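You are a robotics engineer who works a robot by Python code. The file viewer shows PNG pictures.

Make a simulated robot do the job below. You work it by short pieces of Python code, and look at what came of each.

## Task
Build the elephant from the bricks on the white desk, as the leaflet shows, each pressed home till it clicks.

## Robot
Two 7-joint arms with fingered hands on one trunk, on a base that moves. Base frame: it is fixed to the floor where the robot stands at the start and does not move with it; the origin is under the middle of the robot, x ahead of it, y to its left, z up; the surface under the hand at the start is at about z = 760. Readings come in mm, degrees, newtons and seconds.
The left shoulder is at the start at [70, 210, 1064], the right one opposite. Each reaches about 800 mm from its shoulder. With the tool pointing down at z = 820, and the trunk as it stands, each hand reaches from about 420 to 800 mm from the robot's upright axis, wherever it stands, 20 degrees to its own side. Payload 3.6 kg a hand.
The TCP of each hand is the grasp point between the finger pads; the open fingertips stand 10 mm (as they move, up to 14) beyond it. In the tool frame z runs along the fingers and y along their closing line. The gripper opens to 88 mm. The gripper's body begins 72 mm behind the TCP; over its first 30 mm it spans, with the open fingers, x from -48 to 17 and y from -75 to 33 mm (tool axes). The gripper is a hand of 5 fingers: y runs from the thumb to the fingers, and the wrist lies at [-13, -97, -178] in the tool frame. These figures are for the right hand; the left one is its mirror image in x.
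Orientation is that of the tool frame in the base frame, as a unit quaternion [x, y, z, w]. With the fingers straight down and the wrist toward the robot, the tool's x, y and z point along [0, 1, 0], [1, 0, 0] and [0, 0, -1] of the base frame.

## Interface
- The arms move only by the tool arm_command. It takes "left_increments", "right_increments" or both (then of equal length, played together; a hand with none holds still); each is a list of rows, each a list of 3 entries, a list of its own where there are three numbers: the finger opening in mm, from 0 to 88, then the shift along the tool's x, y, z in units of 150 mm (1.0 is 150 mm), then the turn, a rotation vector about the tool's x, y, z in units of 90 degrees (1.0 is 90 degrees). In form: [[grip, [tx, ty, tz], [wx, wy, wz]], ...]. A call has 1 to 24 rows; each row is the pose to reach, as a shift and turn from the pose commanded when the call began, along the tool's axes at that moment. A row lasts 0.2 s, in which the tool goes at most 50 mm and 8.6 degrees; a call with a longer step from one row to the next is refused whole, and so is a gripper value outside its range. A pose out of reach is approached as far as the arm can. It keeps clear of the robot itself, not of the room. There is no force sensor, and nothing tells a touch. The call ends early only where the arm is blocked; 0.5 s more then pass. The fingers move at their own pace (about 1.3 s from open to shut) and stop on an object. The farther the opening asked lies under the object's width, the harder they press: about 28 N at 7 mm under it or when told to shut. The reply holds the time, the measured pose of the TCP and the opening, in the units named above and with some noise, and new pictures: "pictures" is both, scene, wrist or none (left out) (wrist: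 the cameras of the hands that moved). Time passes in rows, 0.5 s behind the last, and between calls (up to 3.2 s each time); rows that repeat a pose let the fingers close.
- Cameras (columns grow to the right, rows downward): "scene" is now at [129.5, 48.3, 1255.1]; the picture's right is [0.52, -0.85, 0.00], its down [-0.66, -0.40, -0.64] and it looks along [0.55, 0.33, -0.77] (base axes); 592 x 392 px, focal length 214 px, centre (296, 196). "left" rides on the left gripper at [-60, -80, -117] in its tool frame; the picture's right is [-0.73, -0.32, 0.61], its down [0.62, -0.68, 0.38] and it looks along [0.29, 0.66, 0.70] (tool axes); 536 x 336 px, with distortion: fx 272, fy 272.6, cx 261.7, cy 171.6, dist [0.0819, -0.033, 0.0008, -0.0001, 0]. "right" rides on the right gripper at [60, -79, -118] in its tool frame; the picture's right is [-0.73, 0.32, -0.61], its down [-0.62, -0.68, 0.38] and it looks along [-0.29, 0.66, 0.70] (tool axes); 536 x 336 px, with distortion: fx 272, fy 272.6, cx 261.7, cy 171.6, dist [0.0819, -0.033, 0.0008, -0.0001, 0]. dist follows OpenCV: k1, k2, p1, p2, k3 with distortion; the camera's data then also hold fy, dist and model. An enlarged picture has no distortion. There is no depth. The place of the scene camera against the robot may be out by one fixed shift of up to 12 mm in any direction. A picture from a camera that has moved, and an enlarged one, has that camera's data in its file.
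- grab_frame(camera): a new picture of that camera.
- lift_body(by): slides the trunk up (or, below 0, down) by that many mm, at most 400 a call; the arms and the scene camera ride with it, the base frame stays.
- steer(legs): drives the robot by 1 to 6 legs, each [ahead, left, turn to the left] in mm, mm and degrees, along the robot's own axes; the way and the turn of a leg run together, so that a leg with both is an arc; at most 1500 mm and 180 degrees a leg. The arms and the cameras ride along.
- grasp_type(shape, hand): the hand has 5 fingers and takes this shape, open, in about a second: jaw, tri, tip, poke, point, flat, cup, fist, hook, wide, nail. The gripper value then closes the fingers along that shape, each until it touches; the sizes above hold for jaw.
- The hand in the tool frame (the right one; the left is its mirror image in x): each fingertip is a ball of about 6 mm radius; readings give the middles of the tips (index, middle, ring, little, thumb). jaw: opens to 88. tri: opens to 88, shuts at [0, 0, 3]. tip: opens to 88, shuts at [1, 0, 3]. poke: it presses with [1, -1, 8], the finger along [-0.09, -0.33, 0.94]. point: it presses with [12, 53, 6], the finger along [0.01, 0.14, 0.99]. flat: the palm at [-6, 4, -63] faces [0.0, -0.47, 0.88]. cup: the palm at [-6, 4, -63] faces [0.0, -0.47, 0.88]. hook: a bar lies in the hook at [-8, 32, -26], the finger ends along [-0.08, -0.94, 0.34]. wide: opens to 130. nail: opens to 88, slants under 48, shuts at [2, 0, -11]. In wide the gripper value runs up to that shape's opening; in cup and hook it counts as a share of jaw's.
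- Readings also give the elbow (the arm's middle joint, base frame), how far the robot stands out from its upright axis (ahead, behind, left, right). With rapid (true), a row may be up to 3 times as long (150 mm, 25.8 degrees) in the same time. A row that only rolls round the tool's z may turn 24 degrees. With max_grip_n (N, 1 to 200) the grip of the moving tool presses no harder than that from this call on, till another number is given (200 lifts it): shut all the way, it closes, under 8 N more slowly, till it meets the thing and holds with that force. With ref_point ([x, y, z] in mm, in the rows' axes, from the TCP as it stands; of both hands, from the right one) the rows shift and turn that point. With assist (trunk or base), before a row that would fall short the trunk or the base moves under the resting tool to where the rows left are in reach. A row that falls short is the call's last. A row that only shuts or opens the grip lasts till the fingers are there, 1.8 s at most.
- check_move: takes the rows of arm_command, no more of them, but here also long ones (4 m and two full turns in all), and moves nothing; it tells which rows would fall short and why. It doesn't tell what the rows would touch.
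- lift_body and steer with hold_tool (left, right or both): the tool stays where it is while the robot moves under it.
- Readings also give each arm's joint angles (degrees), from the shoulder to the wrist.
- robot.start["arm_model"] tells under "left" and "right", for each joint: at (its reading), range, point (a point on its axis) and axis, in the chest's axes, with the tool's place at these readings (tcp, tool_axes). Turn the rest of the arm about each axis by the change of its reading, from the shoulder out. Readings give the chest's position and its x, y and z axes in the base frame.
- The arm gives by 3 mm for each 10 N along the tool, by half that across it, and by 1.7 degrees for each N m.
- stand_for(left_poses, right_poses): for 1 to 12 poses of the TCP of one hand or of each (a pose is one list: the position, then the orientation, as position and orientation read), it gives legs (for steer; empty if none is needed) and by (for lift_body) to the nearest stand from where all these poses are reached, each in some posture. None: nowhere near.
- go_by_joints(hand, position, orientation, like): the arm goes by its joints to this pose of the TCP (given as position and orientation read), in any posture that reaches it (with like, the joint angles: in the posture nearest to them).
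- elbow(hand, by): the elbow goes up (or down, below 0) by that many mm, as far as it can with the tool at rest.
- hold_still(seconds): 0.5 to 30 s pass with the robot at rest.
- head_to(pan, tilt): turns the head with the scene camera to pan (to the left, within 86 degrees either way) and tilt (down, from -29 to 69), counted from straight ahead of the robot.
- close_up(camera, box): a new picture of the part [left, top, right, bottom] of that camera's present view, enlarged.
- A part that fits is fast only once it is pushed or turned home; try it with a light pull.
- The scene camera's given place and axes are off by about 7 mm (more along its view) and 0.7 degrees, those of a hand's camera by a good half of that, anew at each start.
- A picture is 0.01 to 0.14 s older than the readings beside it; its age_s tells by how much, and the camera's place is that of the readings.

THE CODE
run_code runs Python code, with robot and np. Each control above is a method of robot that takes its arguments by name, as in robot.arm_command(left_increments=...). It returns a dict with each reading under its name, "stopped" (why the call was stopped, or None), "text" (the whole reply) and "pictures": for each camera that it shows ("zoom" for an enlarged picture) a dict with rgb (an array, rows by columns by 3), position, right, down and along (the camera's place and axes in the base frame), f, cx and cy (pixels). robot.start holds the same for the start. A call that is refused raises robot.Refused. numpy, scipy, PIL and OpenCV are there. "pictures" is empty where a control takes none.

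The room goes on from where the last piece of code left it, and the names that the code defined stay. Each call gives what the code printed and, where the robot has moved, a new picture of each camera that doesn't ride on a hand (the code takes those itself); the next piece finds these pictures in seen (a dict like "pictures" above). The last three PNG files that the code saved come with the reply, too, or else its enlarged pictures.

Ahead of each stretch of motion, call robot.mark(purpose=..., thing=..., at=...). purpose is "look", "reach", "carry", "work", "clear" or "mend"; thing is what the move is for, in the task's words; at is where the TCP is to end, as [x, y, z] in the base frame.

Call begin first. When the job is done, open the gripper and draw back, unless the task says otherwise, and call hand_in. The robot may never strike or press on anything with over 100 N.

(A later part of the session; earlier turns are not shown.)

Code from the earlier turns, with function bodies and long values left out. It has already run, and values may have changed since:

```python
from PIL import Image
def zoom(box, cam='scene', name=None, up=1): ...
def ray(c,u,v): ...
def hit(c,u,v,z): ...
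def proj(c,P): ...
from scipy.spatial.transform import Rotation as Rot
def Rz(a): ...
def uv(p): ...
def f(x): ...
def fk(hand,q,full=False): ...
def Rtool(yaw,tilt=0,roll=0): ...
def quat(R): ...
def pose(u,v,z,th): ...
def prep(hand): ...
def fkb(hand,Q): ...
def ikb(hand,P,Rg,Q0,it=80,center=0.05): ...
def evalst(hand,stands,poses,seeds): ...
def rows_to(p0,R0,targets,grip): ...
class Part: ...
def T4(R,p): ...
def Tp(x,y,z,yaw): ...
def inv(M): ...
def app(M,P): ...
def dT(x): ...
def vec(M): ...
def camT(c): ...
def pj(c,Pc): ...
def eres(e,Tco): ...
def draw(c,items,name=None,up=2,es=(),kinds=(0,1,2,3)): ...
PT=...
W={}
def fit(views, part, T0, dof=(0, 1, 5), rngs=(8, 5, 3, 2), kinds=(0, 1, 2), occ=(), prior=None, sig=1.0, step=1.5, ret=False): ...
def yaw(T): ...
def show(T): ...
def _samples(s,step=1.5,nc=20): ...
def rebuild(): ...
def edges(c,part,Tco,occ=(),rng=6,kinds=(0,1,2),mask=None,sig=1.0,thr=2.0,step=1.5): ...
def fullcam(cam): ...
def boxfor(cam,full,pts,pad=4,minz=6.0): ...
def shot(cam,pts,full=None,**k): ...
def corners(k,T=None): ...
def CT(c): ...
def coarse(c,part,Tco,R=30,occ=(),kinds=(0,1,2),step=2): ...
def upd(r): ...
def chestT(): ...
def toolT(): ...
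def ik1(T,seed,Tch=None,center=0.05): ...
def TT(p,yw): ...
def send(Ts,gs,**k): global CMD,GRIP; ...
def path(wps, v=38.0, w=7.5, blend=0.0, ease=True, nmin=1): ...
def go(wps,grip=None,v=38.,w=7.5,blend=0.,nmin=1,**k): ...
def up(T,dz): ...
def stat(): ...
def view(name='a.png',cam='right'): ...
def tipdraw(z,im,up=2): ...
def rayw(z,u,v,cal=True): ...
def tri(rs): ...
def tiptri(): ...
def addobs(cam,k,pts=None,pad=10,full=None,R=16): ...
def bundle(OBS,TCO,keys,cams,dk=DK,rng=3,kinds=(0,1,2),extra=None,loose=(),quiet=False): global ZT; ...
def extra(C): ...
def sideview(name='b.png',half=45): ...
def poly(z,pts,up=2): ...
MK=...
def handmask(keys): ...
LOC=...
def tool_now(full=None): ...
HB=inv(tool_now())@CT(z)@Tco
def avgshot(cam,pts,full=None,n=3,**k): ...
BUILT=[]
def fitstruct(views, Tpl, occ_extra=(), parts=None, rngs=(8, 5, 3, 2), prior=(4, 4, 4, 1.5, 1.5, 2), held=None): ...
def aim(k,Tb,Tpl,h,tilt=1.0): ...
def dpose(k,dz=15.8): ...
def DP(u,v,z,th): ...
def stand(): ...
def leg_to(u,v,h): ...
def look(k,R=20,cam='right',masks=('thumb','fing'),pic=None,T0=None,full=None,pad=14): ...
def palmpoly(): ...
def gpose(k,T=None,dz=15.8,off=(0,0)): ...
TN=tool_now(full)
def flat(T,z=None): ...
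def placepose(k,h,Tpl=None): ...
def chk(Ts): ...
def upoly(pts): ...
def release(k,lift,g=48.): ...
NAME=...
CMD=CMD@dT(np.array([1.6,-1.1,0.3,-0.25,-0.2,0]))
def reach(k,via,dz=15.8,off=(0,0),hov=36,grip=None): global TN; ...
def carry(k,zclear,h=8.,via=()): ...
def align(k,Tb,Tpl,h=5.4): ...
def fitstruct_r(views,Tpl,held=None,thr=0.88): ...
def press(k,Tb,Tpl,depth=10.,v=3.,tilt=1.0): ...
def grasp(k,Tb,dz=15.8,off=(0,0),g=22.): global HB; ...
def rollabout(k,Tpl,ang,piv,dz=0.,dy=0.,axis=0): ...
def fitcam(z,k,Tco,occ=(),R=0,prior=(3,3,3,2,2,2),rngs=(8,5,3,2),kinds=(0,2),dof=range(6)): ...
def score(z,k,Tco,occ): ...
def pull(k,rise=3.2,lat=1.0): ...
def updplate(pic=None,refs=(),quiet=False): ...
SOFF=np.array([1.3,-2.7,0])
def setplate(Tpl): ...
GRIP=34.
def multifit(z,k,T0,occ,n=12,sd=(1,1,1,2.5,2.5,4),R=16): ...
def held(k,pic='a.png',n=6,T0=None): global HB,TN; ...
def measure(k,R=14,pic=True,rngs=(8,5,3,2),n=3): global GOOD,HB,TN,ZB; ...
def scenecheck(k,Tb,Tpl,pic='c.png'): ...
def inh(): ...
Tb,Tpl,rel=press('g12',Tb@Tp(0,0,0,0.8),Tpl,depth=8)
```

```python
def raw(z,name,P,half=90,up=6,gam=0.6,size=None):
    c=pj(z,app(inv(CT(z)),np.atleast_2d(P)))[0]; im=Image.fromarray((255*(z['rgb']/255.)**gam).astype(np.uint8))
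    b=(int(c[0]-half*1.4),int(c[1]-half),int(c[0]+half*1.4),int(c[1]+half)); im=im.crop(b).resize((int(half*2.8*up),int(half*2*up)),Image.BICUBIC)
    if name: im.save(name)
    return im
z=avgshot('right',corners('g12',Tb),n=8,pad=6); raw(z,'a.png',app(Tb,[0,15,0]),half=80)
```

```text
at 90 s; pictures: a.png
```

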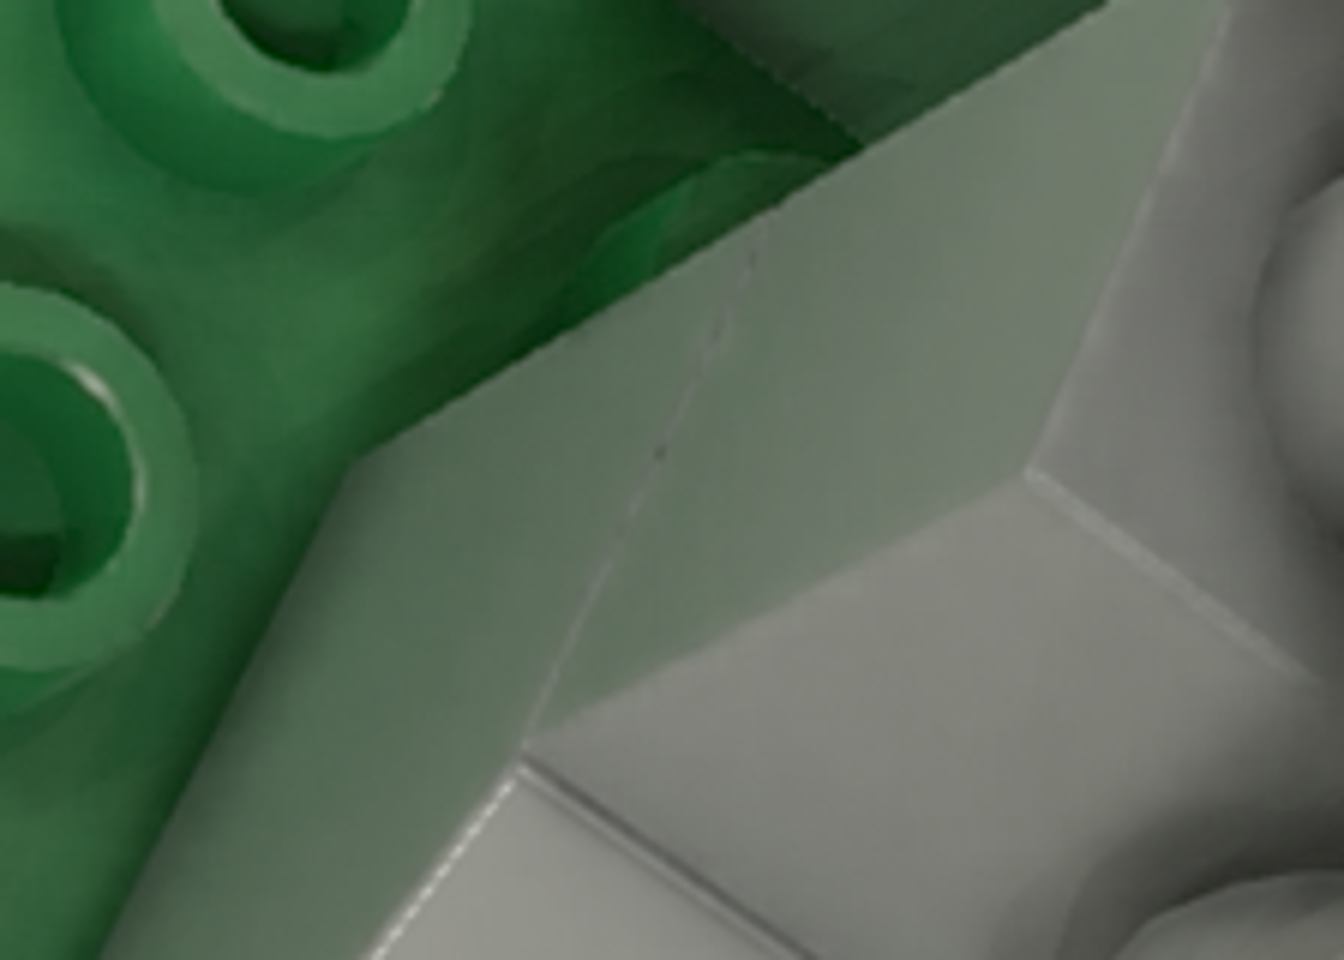

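```python
Tb,Tpl,rel,lift=pull('g12',rise=3.2)
```

```text
brick (227, 0.0, 0.95) [51, 51, 51, 51, 51, 51] plate (1518, 0.3, 0.96) ([514.65, 80.33, 759.03], np.float64(24.49), 'tilt', [-0.45, 0.36]) 
REL [ 0.05  0.24  0.58  0.27  1.33 -0.36] corner z [0.69 0.83 0.33 0.48] inhand [ 1.22 -1.15 14.58]
plate lifted under the brick by -0.18 defl [-0.89  0.28  0.98 -0.23  0.01 -0.  ]
at 92 s; pictures: scene, a.png, b.png
```

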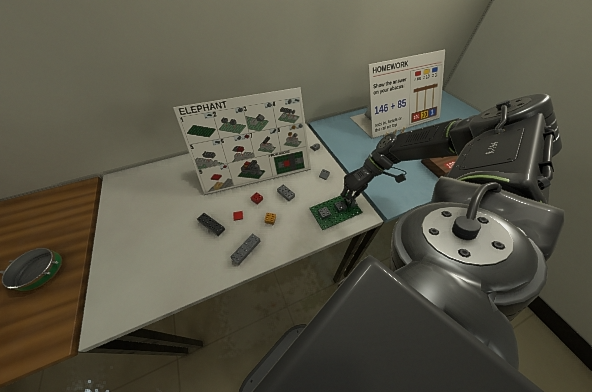

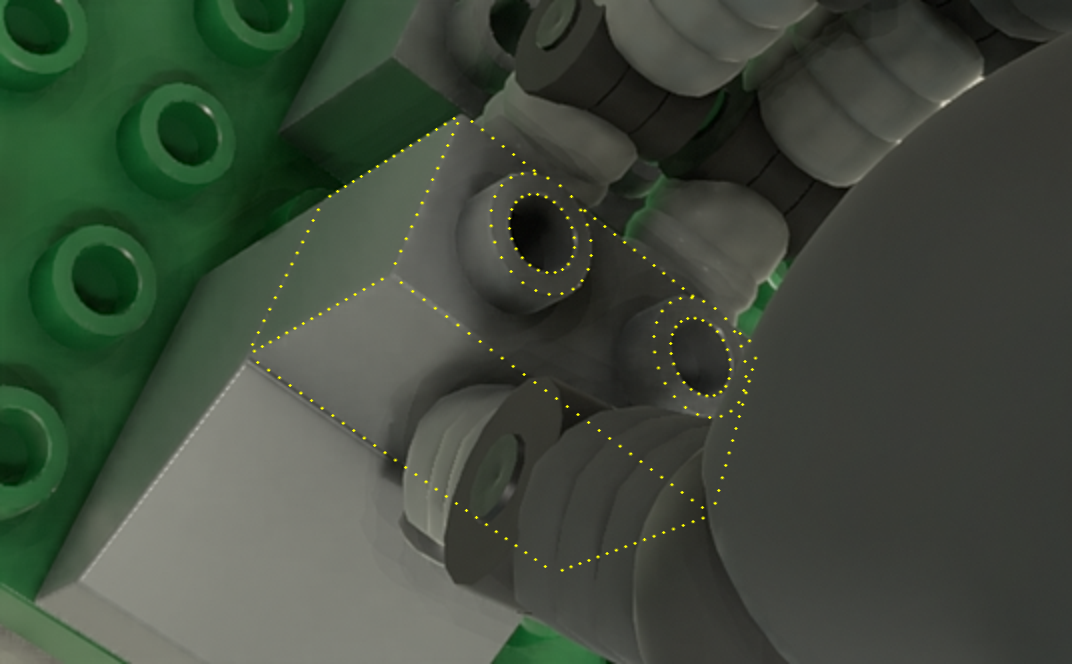

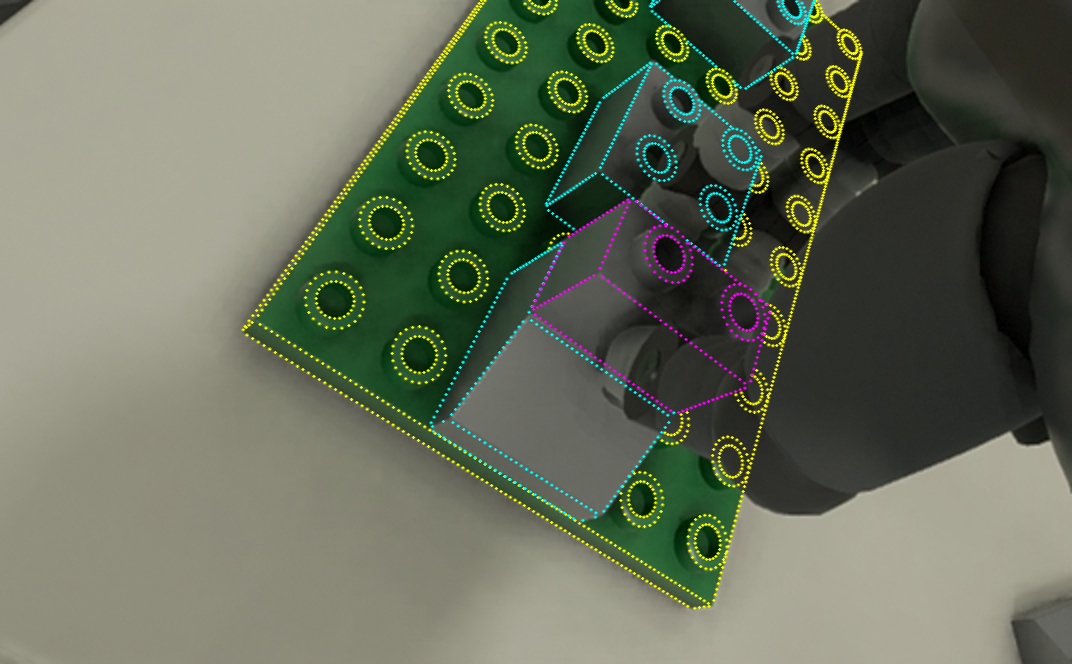

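```python
def release(k,lift,g=42.):
    robot.mark(purpose='clear',thing=NAME[k],at=up(CMD,30)[:3,3].tolist())
    Tr=up(CMD,-max(0,lift)); send([Tr,Tr],[GRIP,g]); BUILT.append(k)
def reach(k,via,dz=15.8,off=(0,0),hov=36,grip=48.):
    global TN
    G=gpose(k,None,dz,off); robot.mark(purpose='reach',thing=NAME[k],at=G[:3,3].tolist())
    wp=list(via)+[up(G,hov)]
    if not chk(wp+[G]): return None
    pre=[up(CMD,6),up(CMD,16)]
    c0=CMD; 
    globals()['CMD']=pre[-1]; Ts=path(wp,v=38,blend=0.4); globals()['CMD']=c0
    send(pre+Ts,[GRIP,GRIP]+[grip]*len(Ts)); stat()
    full=fullcam('right'); TN=tool_now(full); print('TN',np.round(vec(inv(CMD)@TN),2))
    return look(k,masks=('fing',),pic='a.png',full=full)
release('g12',1.3,g=27.)
MK['thumb']=MK['thumb32']; MK['fing']=MK['fing32']
Tb=reach('g26',[up(CMD,42),DP(495,-30,838,65)])
Tpl=updplate('b.png')
```

```text
t 97.3 pos [370.9, 373.0, 813.4] err [ 1.19  0.27 -1.89  0.07  0.22 -0.01] gap 45.6 tips [[6.3, 29.9, 2.7], [-6.8, 29.5, 3.2], [-0.2, -30.3, 3.6]] q [57.7, 54.6, -98.2, 125.0, 15.3, -64.1, 82.4] elbow [446.1, 38.8, 1087.2]
TN [-0.2  -0.6  -0.82 -0.03  0.11 -0.05]
look g26 (470, 0.06, 0.97) ([372.78, 371.84, 759.08], np.float64(52.93), 'tilt', [-0.12, 0.16]) d [ 1.1  -0.23 -0.62]
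plate by scene (8, 0) ([514.36, 74.82, 758.74], np.float64(25.7), 'tilt', [0.01, 0.05]) (1673, 0.19, 0.96)
at 97 s; pictures: scene, a.png, b.png
```

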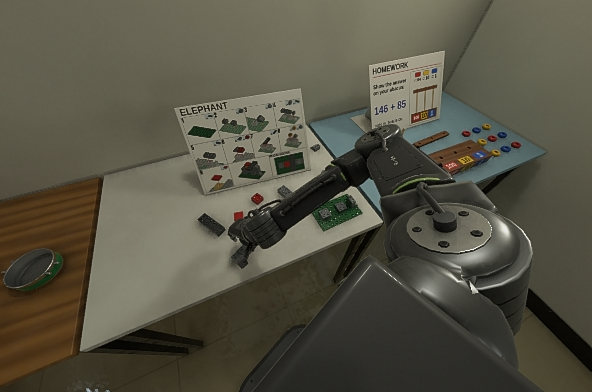

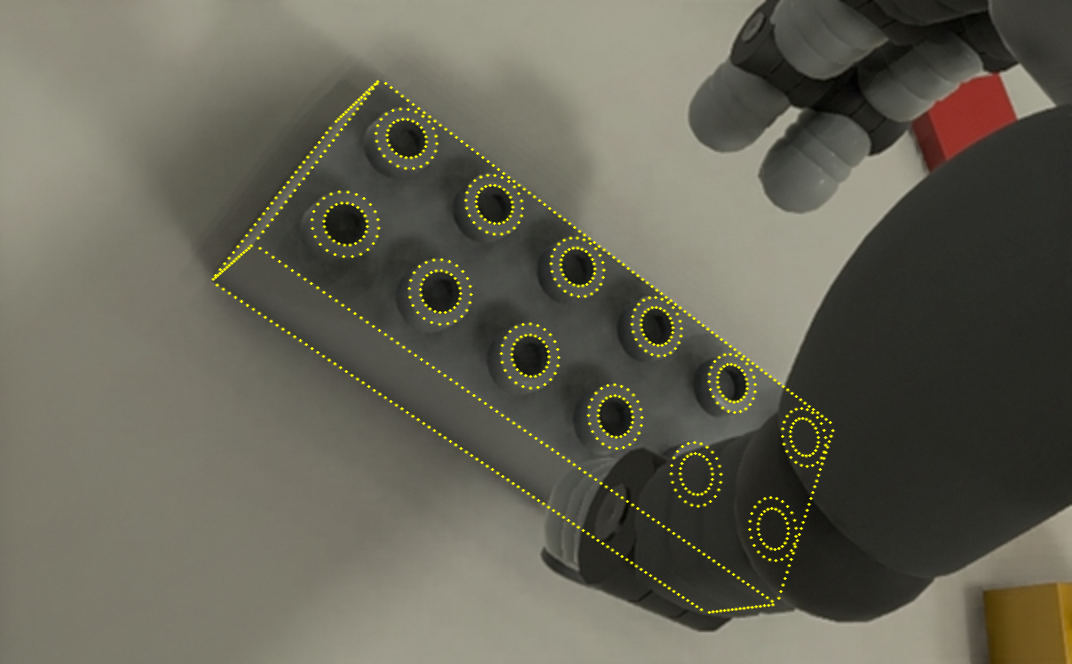

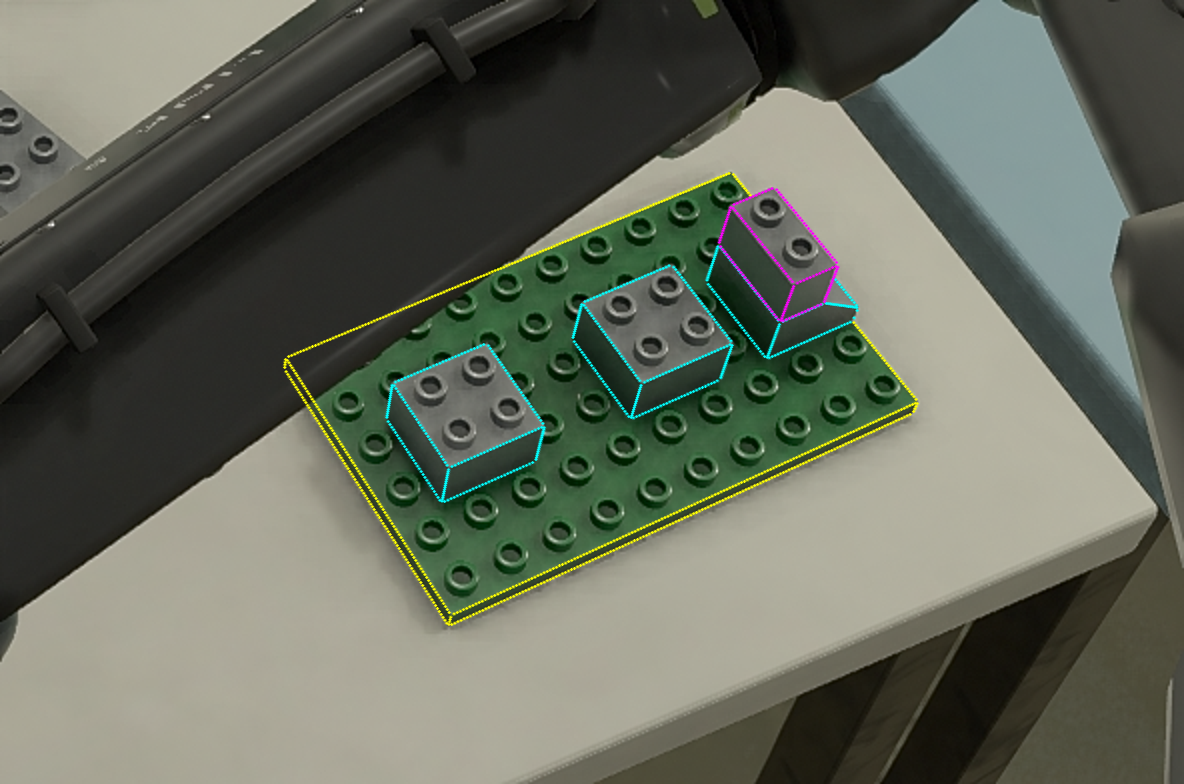

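```python
setplate(Tpl)
G=grasp('g26',Tb,dz=16.8,g=22.)
held('g26',pic=None,n=3)
Tb,Tpl,rel=carry('g26',48,h=9)
```

```text
t 99.9 pos [372.3, 372.0, 777.2] err [ 0.27 -0.77 -2.13  0.07  0.22 -0.09] gap 24.7 tips [[7.0, 19.7, 2.9], [-7.5, 20.1, 3.5], [0.4, -17.3, 1.5]] q [53.4, 52.4, -98.7, 119.2, 10.6, -60.4, 84.0] elbow [436.9, 43.2, 1071.0]
multi [191, 190, 190]
held (401, 0.06, 0.98) [ 1.1   0.11 16.04] rot [ 1.19 -0.22 -0.36]
t 103.4 pos [505.3, 90.9, 809.7] err [ 0.56 -0.75  0.63 -0.02  0.01 -0.08] gap 26.6 tips [[8.2, 19.1, 2.5], [-7.5, 20.1, 3.5], [0.2, -18.8, 2.3]] q [52.3, 99.9, -105.3, 122.8, 0.1, -34.7, 102.4] elbow [360.7, -150.8, 1208.8]
brick (405, 0.07, 0.98) [206, 206, 206, 67] plate (1451, 0.3, 0.9) ([512.67, 77.74, 760.23], np.float64(25.75), 'tilt', [0.81, 0.07]) 
REL [ 0.03 -1.35  8.98  0.05 -1.47  0.59] corner z [8.54 8.61 9.34 9.42] inhand [ 1.04 -0.47 16.05]
TN [-1.11  0.83 -0.58  0.01 -0.01 -0.07]
at 103 s; pictures: scene, a.png, b.png
```

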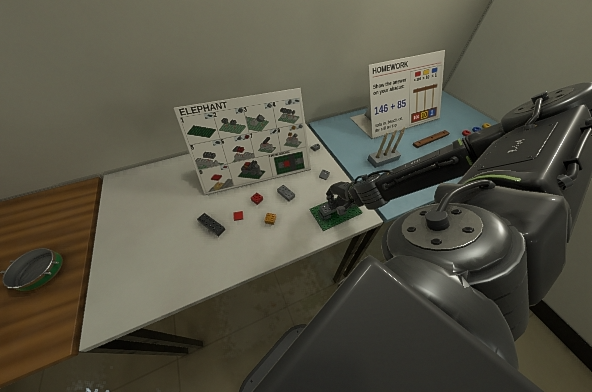

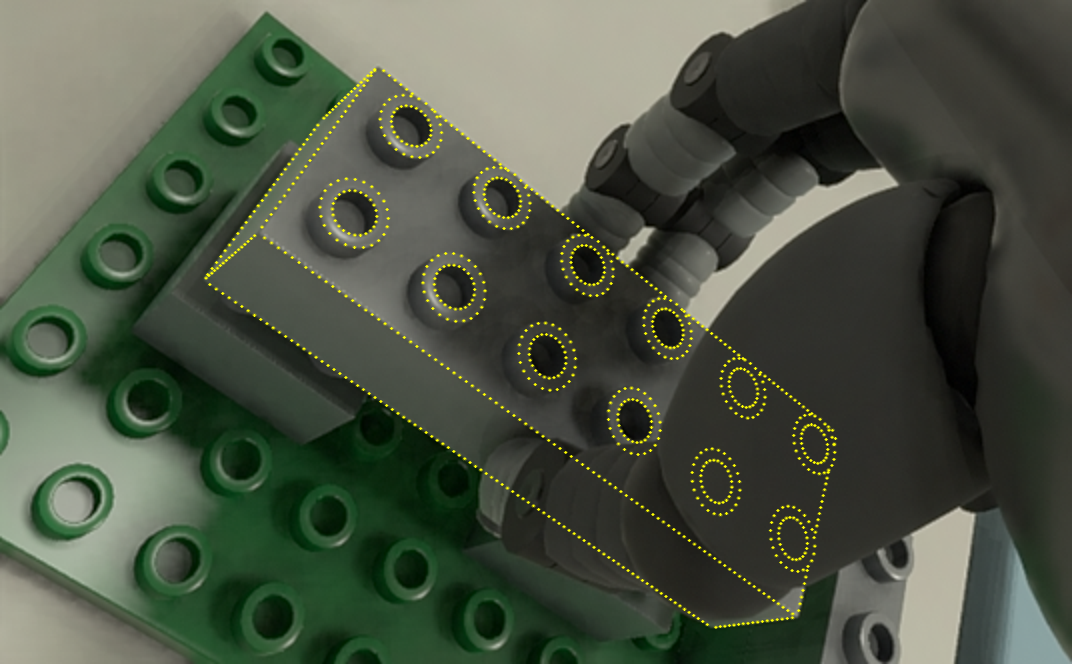

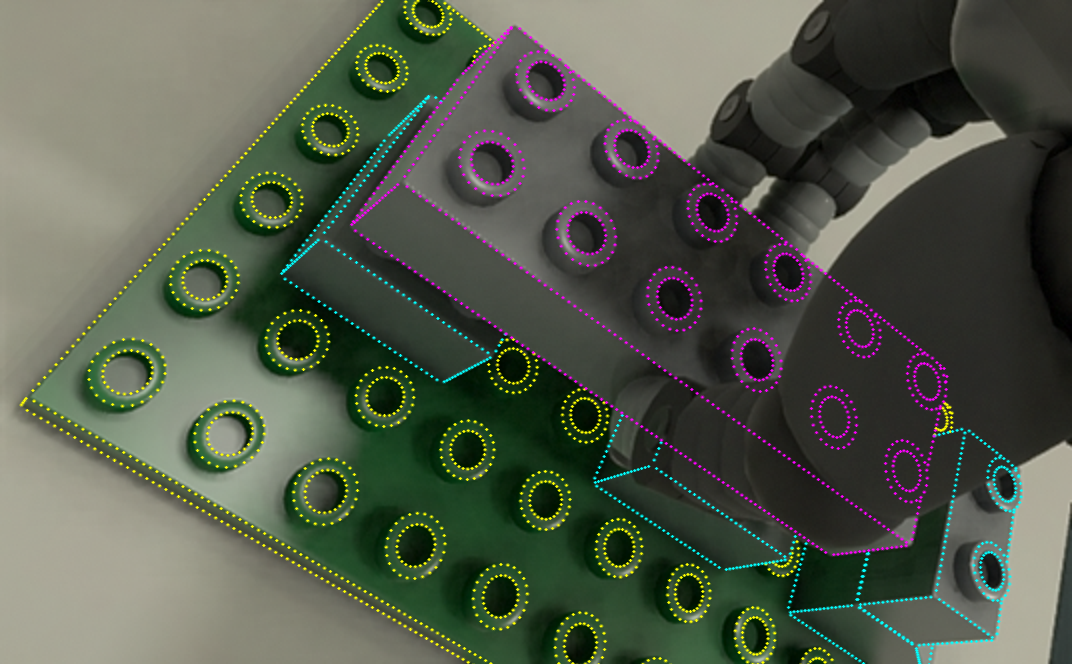

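```python
def fitstruct_r(views,Tpl,held=None,thr=0.93):
    best=None
    Rc=views[0][1][:3,:3]
    for n,d in enumerate([(0,0),(1.2,0),(-1.2,0),(0,1.2),(0,-1.2),(2,2),(-2,2),(2,-2),(-2,-2),(3.5,0),(-3.5,0),(0,3.5),(0,-3.5)]):
        T0=T4(np.eye(3),Rc@[d[0],d[1],0])@Tpl
        T,info=fitstruct(views,T0,held=held,rngs=(10,7,5,4),prior=(4,4,4,.08,.08,1.5))
        T,info=fitstruct(views,T,held=held,rngs=(5,4,3,3,2,2),prior=(4,4,4,1,1,1.5))
        if best is None or info[2]>best[1][2]: best=(T,info)
        if info[2]>=thr or (n>=4 and best[1][2]>=0.88): break
    return best
Tb,Tpl,rel=measure('g26',R=4,n=1)
```

```text
brick (405, 0.08, 0.98) [206, 206] plate (1451, 0.29, 0.9) ([512.67, 77.74, 760.22], np.float64(25.76), 'tilt', [0.81, 0.07]) 
REL [-0.01 -1.37  9.04 -0.01 -1.43  0.58] corner z [8.67 8.63 9.45 9.42] inhand [ 1.02 -0.51 15.99]
at 103 s; pictures: a.png, b.png
```

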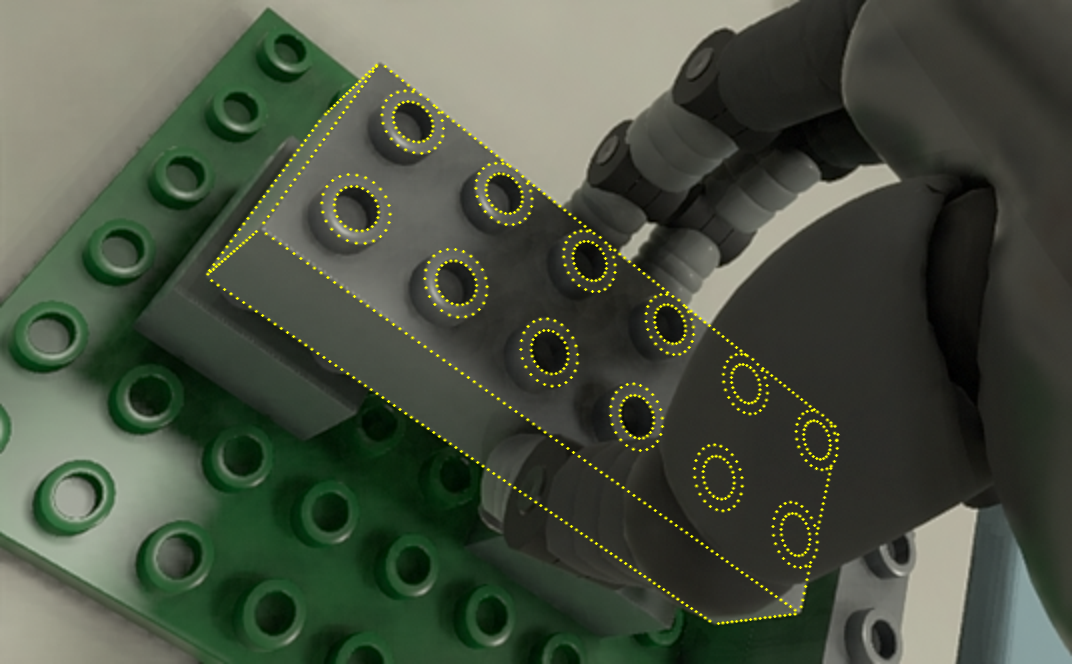

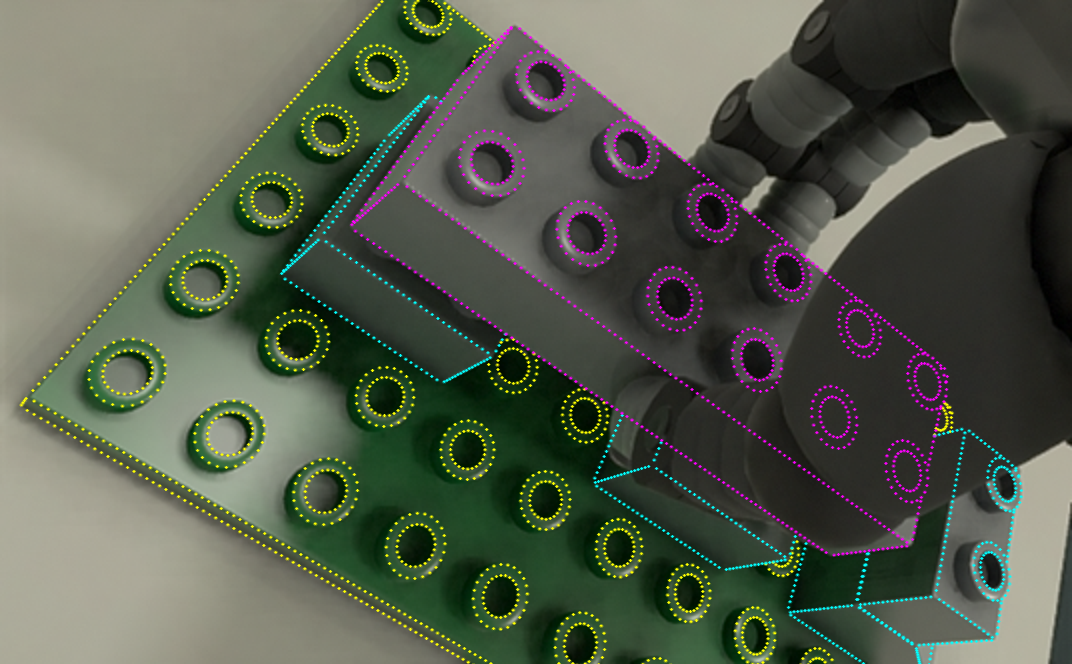

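```python
full=fullcam('right'); mk=[handmask(['thumb','fing'])]
z2=avgshot('right',corners('plate'),full,n=3); Tc=CT(z2)
z3=avgshot('right',app(W['plate']@LOC['g26'],np.array([[40,45,0],[-40,45,0],[-40,-30,-10],[30,-20,20]])),full,n=3)
for vs in ([(z2,Tc,mk)],[(z3,Tc,mk)]):
    T,info=fitstruct(vs,Tpl,parts=['plate'],held=('g26',Tb),rngs=(5,4,3,3,2,2)); print(show(T),info)
    z=vs[0][0]; Ti=inv(Tc)
    for k in ['plate']+BUILT:
        L=lambda k: np.eye(4) if k=='plate' else LOC[k]
        oc=mk+[(PT[j],Ti@T@L(j)) for j in ['plate']+BUILT if j!=k]+[(PT['g26'],Ti@Tb)]
        e=edges(z,PT[k],Ti@T@L(k),oc,4,(0,2))
        if e is not None and len(e['P']):
            r=eres(e,Ti@T@L(k))/e['w']; print('  ',k,len(r),[np.round(np.median(np.abs(r[e['K']==kk])),2) for kk in (0,2) if (e['K']==kk).any()])
draw(z2,[(PT['plate'],inv(Tc)@T)]+[(PT[j],inv(Tc)@T@LOC[j]) for j in BUILT]+[(PT['g26'],inv(Tc)@Tb)],'a.png',up=3,kinds=(0,2))
scenecheck('g26',Tb,Tpl)
```

```text
([512.66, 77.69, 760.51], np.float64(25.68), 'tilt', [0.51, 0.09]) (565, 0.23, 0.93)
   plate 559 [np.float64(0.33), np.float64(0.24)]
   g22a 15 [np.float64(0.31)]
   g22b 75 [np.float64(0.66)]
   s1 42 [np.float64(0.86)]
   g12 79 [np.float64(0.97), np.float64(0.78)]
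([512.72, 77.69, 760.44], np.float64(25.72), 'tilt', [0.4, 0.08]) (495, 0.24, 0.87)
   plate 488 [np.float64(0.78), np.float64(0.23)]
   g22a 15 [np.float64(0.33)]
   g22b 74 [np.float64(0.82)]
   s1 21 [np.float64(0.68)]
   g12 79 [np.float64(1.02), np.float64(0.97)]
scene ([513.73, 74.95, 759.72], np.float64(25.71), 'tilt', [0.15, -0.06]) (1071, 0.19, 0.95)
at 103 s; pictures: a.png, c.png
```

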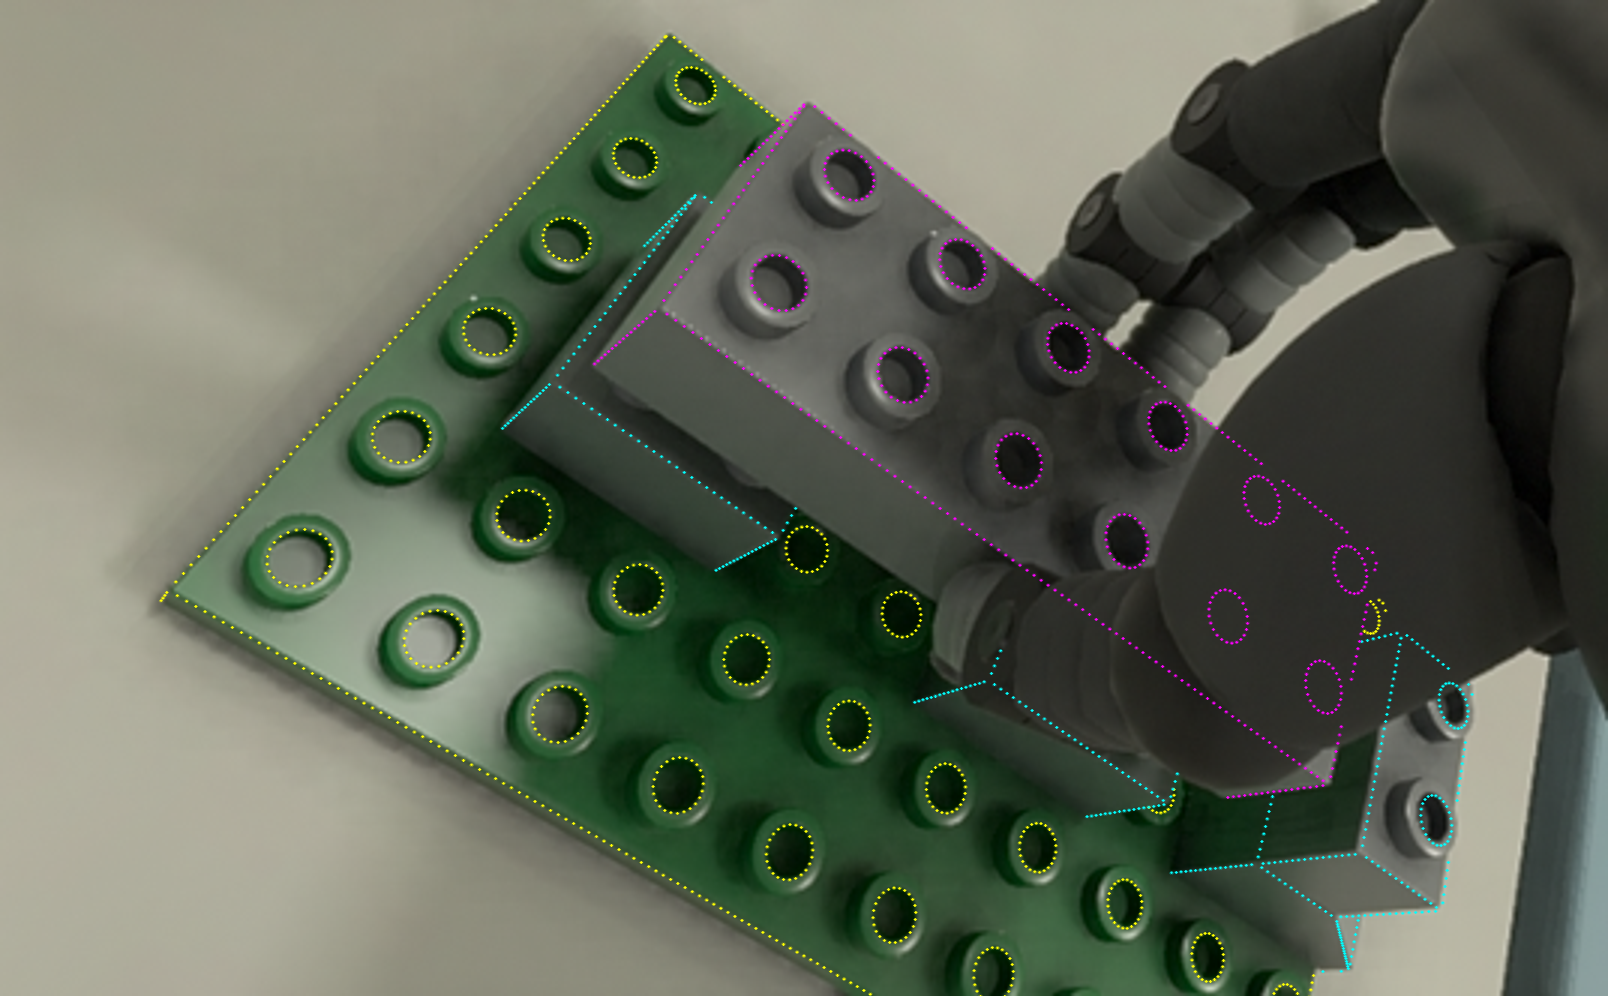

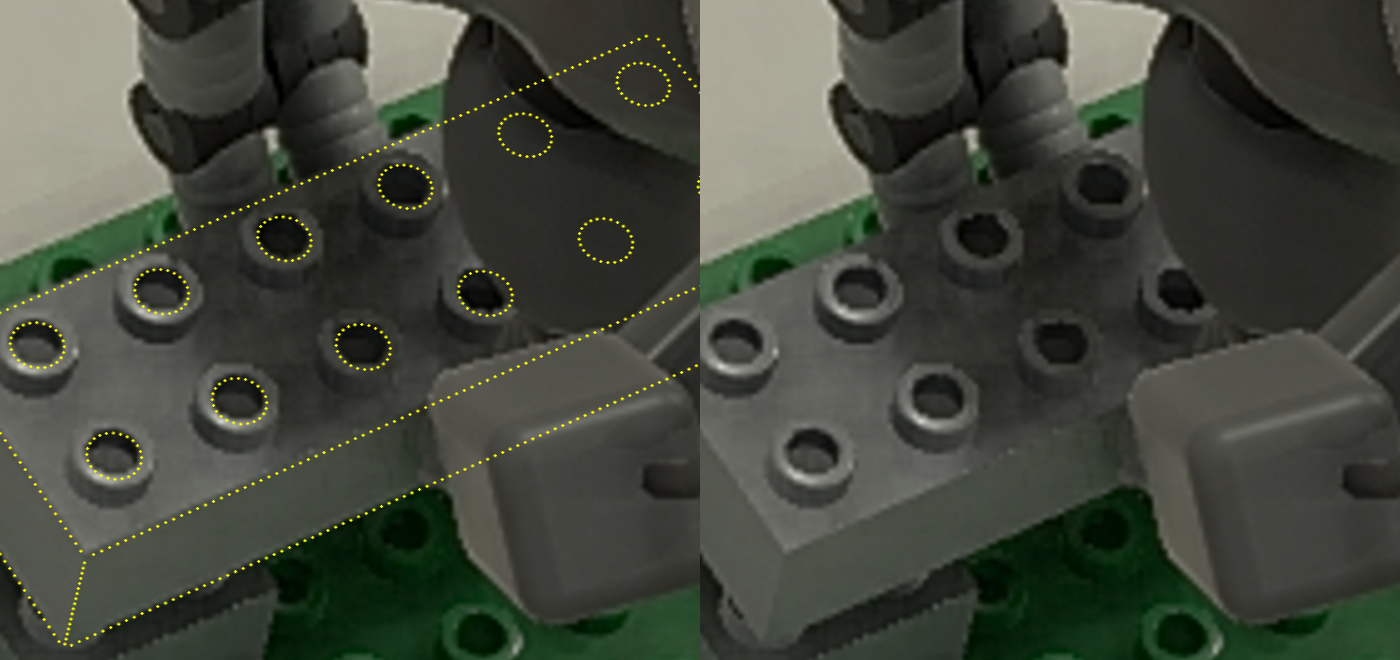

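```python
Tb,Tpl,rel=align('g26',Tb,Tpl)
if GOOD and np.abs(rel[:2]).max()<1.0 and abs(rel[5])<1.2:
    Tb,Tpl,rel=press('g26',Tb,Tpl,depth=13)
```

```text
brick (409, 0.08, 0.98) [205, 205, 205, 205, 205, 65] plate (1403, 0.31, 0.84) ([511.87, 77.12, 758.96], np.float64(25.74), 'tilt', [0.58, -0.03]) BAD FIT
REL [ 0.33  0.31  6.16  0.32  0.08 -1.1 ] corner z [5.91 6.45 5.87 6.41] inhand [ 0.92 -0.32 16.04]
TN [-0.92 -0.23 -0.12 -0.27 -0.01 -0.09]
at 104 s; pictures: scene, b.png
```

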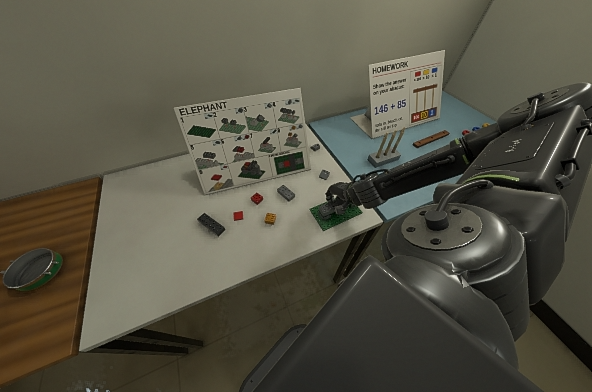

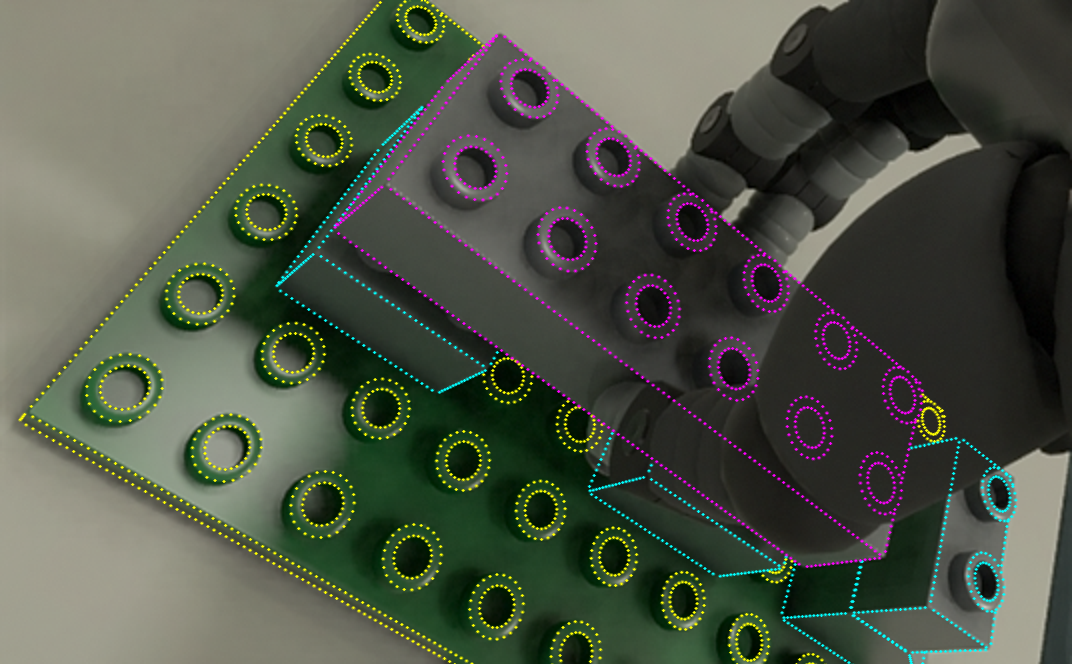

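```python
Tb,Tpl,rel=press('g26',Tb@Tp(0,0,0,0.15),Tpl,depth=13,tilt=0.5)
```

```text
t 106.8 pos [506.3, 90.3, 797.8] err [ -1.54  -0.12 -10.24  -0.61  -0.07  -0.02] gap 27.0 tips [[7.9, 18.9, 3.2], [-6.8, 19.1, 1.7], [0.2, -18.8, 2.3]] q [51.6, 97.4, -105.7, 120.4, -0.5, -34.3, 103.5] elbow [367.3, -143.2, 1199.2]
brick (404, 0.09, 0.98) [198, 198, 198, 198, 198, 198] plate (1376, 0.3, 0.85) ([512.74, 77.78, 758.21], np.float64(25.58), 'tilt', [0.26, -0.09]) BAD FIT
REL [-0.18  0.16  0.37 -0.23 -0.45 -0.15] corner z [0.44 0.05 0.69 0.3 ] inhand [ 0.71 -0.24 12.48]
defl [-0.27  0.33 -9.16 -0.69  0.    0.1 ]
at 107 s; pictures: scene, a.png, b.png
```

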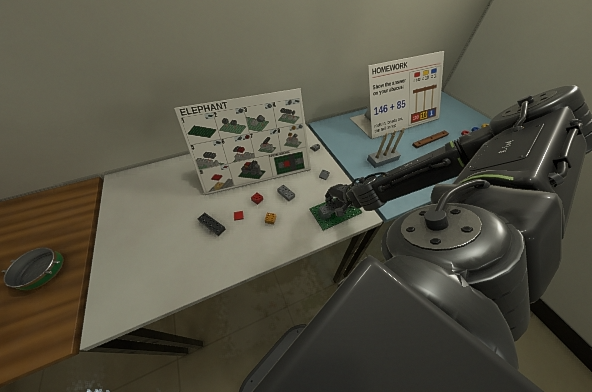

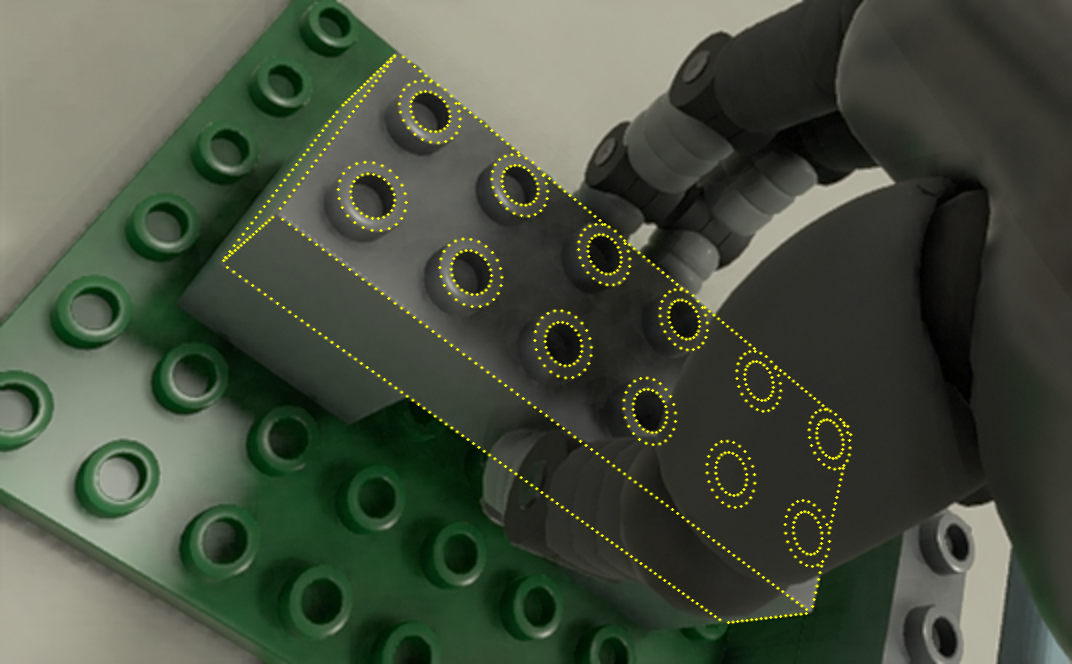

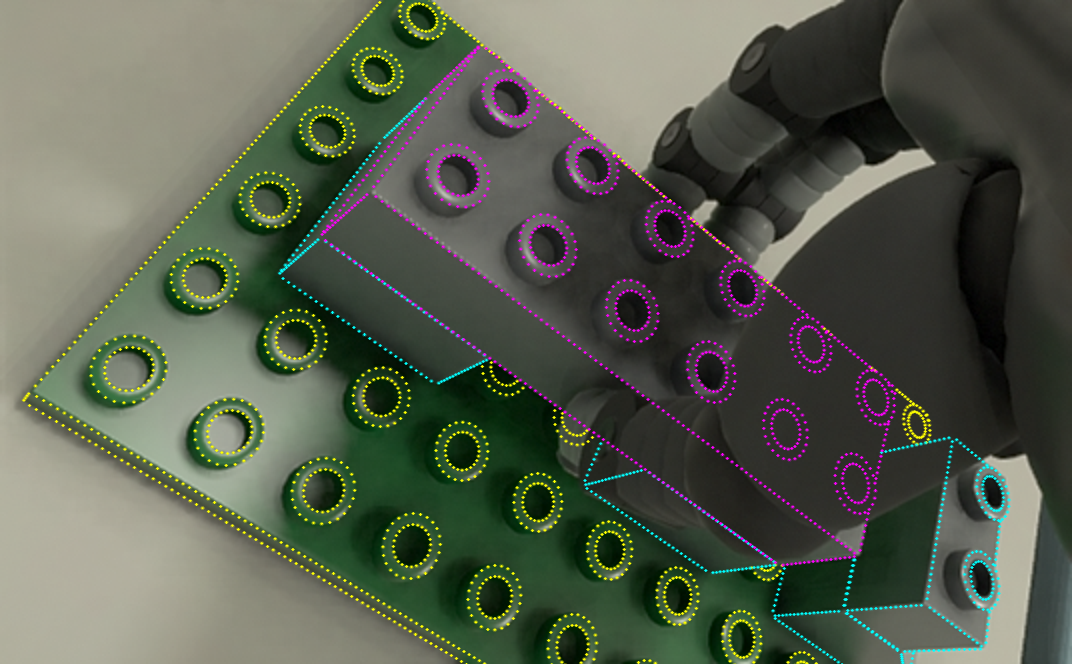

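```python
T=up(CMD,-3); send([T,T],[GRIP]*2); stat()
Tb,Tpl,rel=measure('g26',R=6,pic=False,n=1); print('defl',np.round(vec(inv(CMD)@TN),2))
ims=[]
for y in (34,-34):
    P=app(Tb,[-16,y,0]); z=avgshot('right',app(Tb,np.array([[-16,y-14,0],[-16,y+14,0]])),n=6,pad=2); ims.append(raw(z,None,P,half=150,up=2))
Image.fromarray(np.hstack([np.array(i) for i in ims])).save('a.png')
z=avgshot('scene',corners('g26',Tb),n=6,pad=2); raw(z,'c.png',app(Tb,[-16,0,0])+SOFF,half=90,up=5)
```

```text
t 107.5 pos [505.7, 92.3, 796.6] err [ 5.300e-01  2.100e-01 -1.204e+01 -7.000e-01 -1.000e-02 -2.000e-02] gap 27.8 tips [[6.9, 19.2, 2.9], [-8.5, 18.9, 2.1], [-1.3, -17.6, 1.5]] q [51.5, 97.1, -106.0, 120.1, -1.3, -34.2, 104.1] elbow [369.2, -140.5, 1196.1]
brick (397, 0.07, 0.98) [198, 198, 198, 198] plate (1310, 0.3, 0.85) ([511.69, 78.63, 758.49], np.float64(25.67), 'tilt', [0.29, -0.07]) BAD FIT
REL [-0.23  0.13  0.3  -0.27 -0.3  -0.13] corner z [ 0.44 -0.01  0.6   0.16] inhand [ 0.29 -0.09 11.14]
defl [ 1.360e+00 -4.600e-01 -1.103e+01 -8.200e-01  1.000e-02 -7.000e-02]
at 108 s; pictures: scene, b.png, a.png, c.png
```

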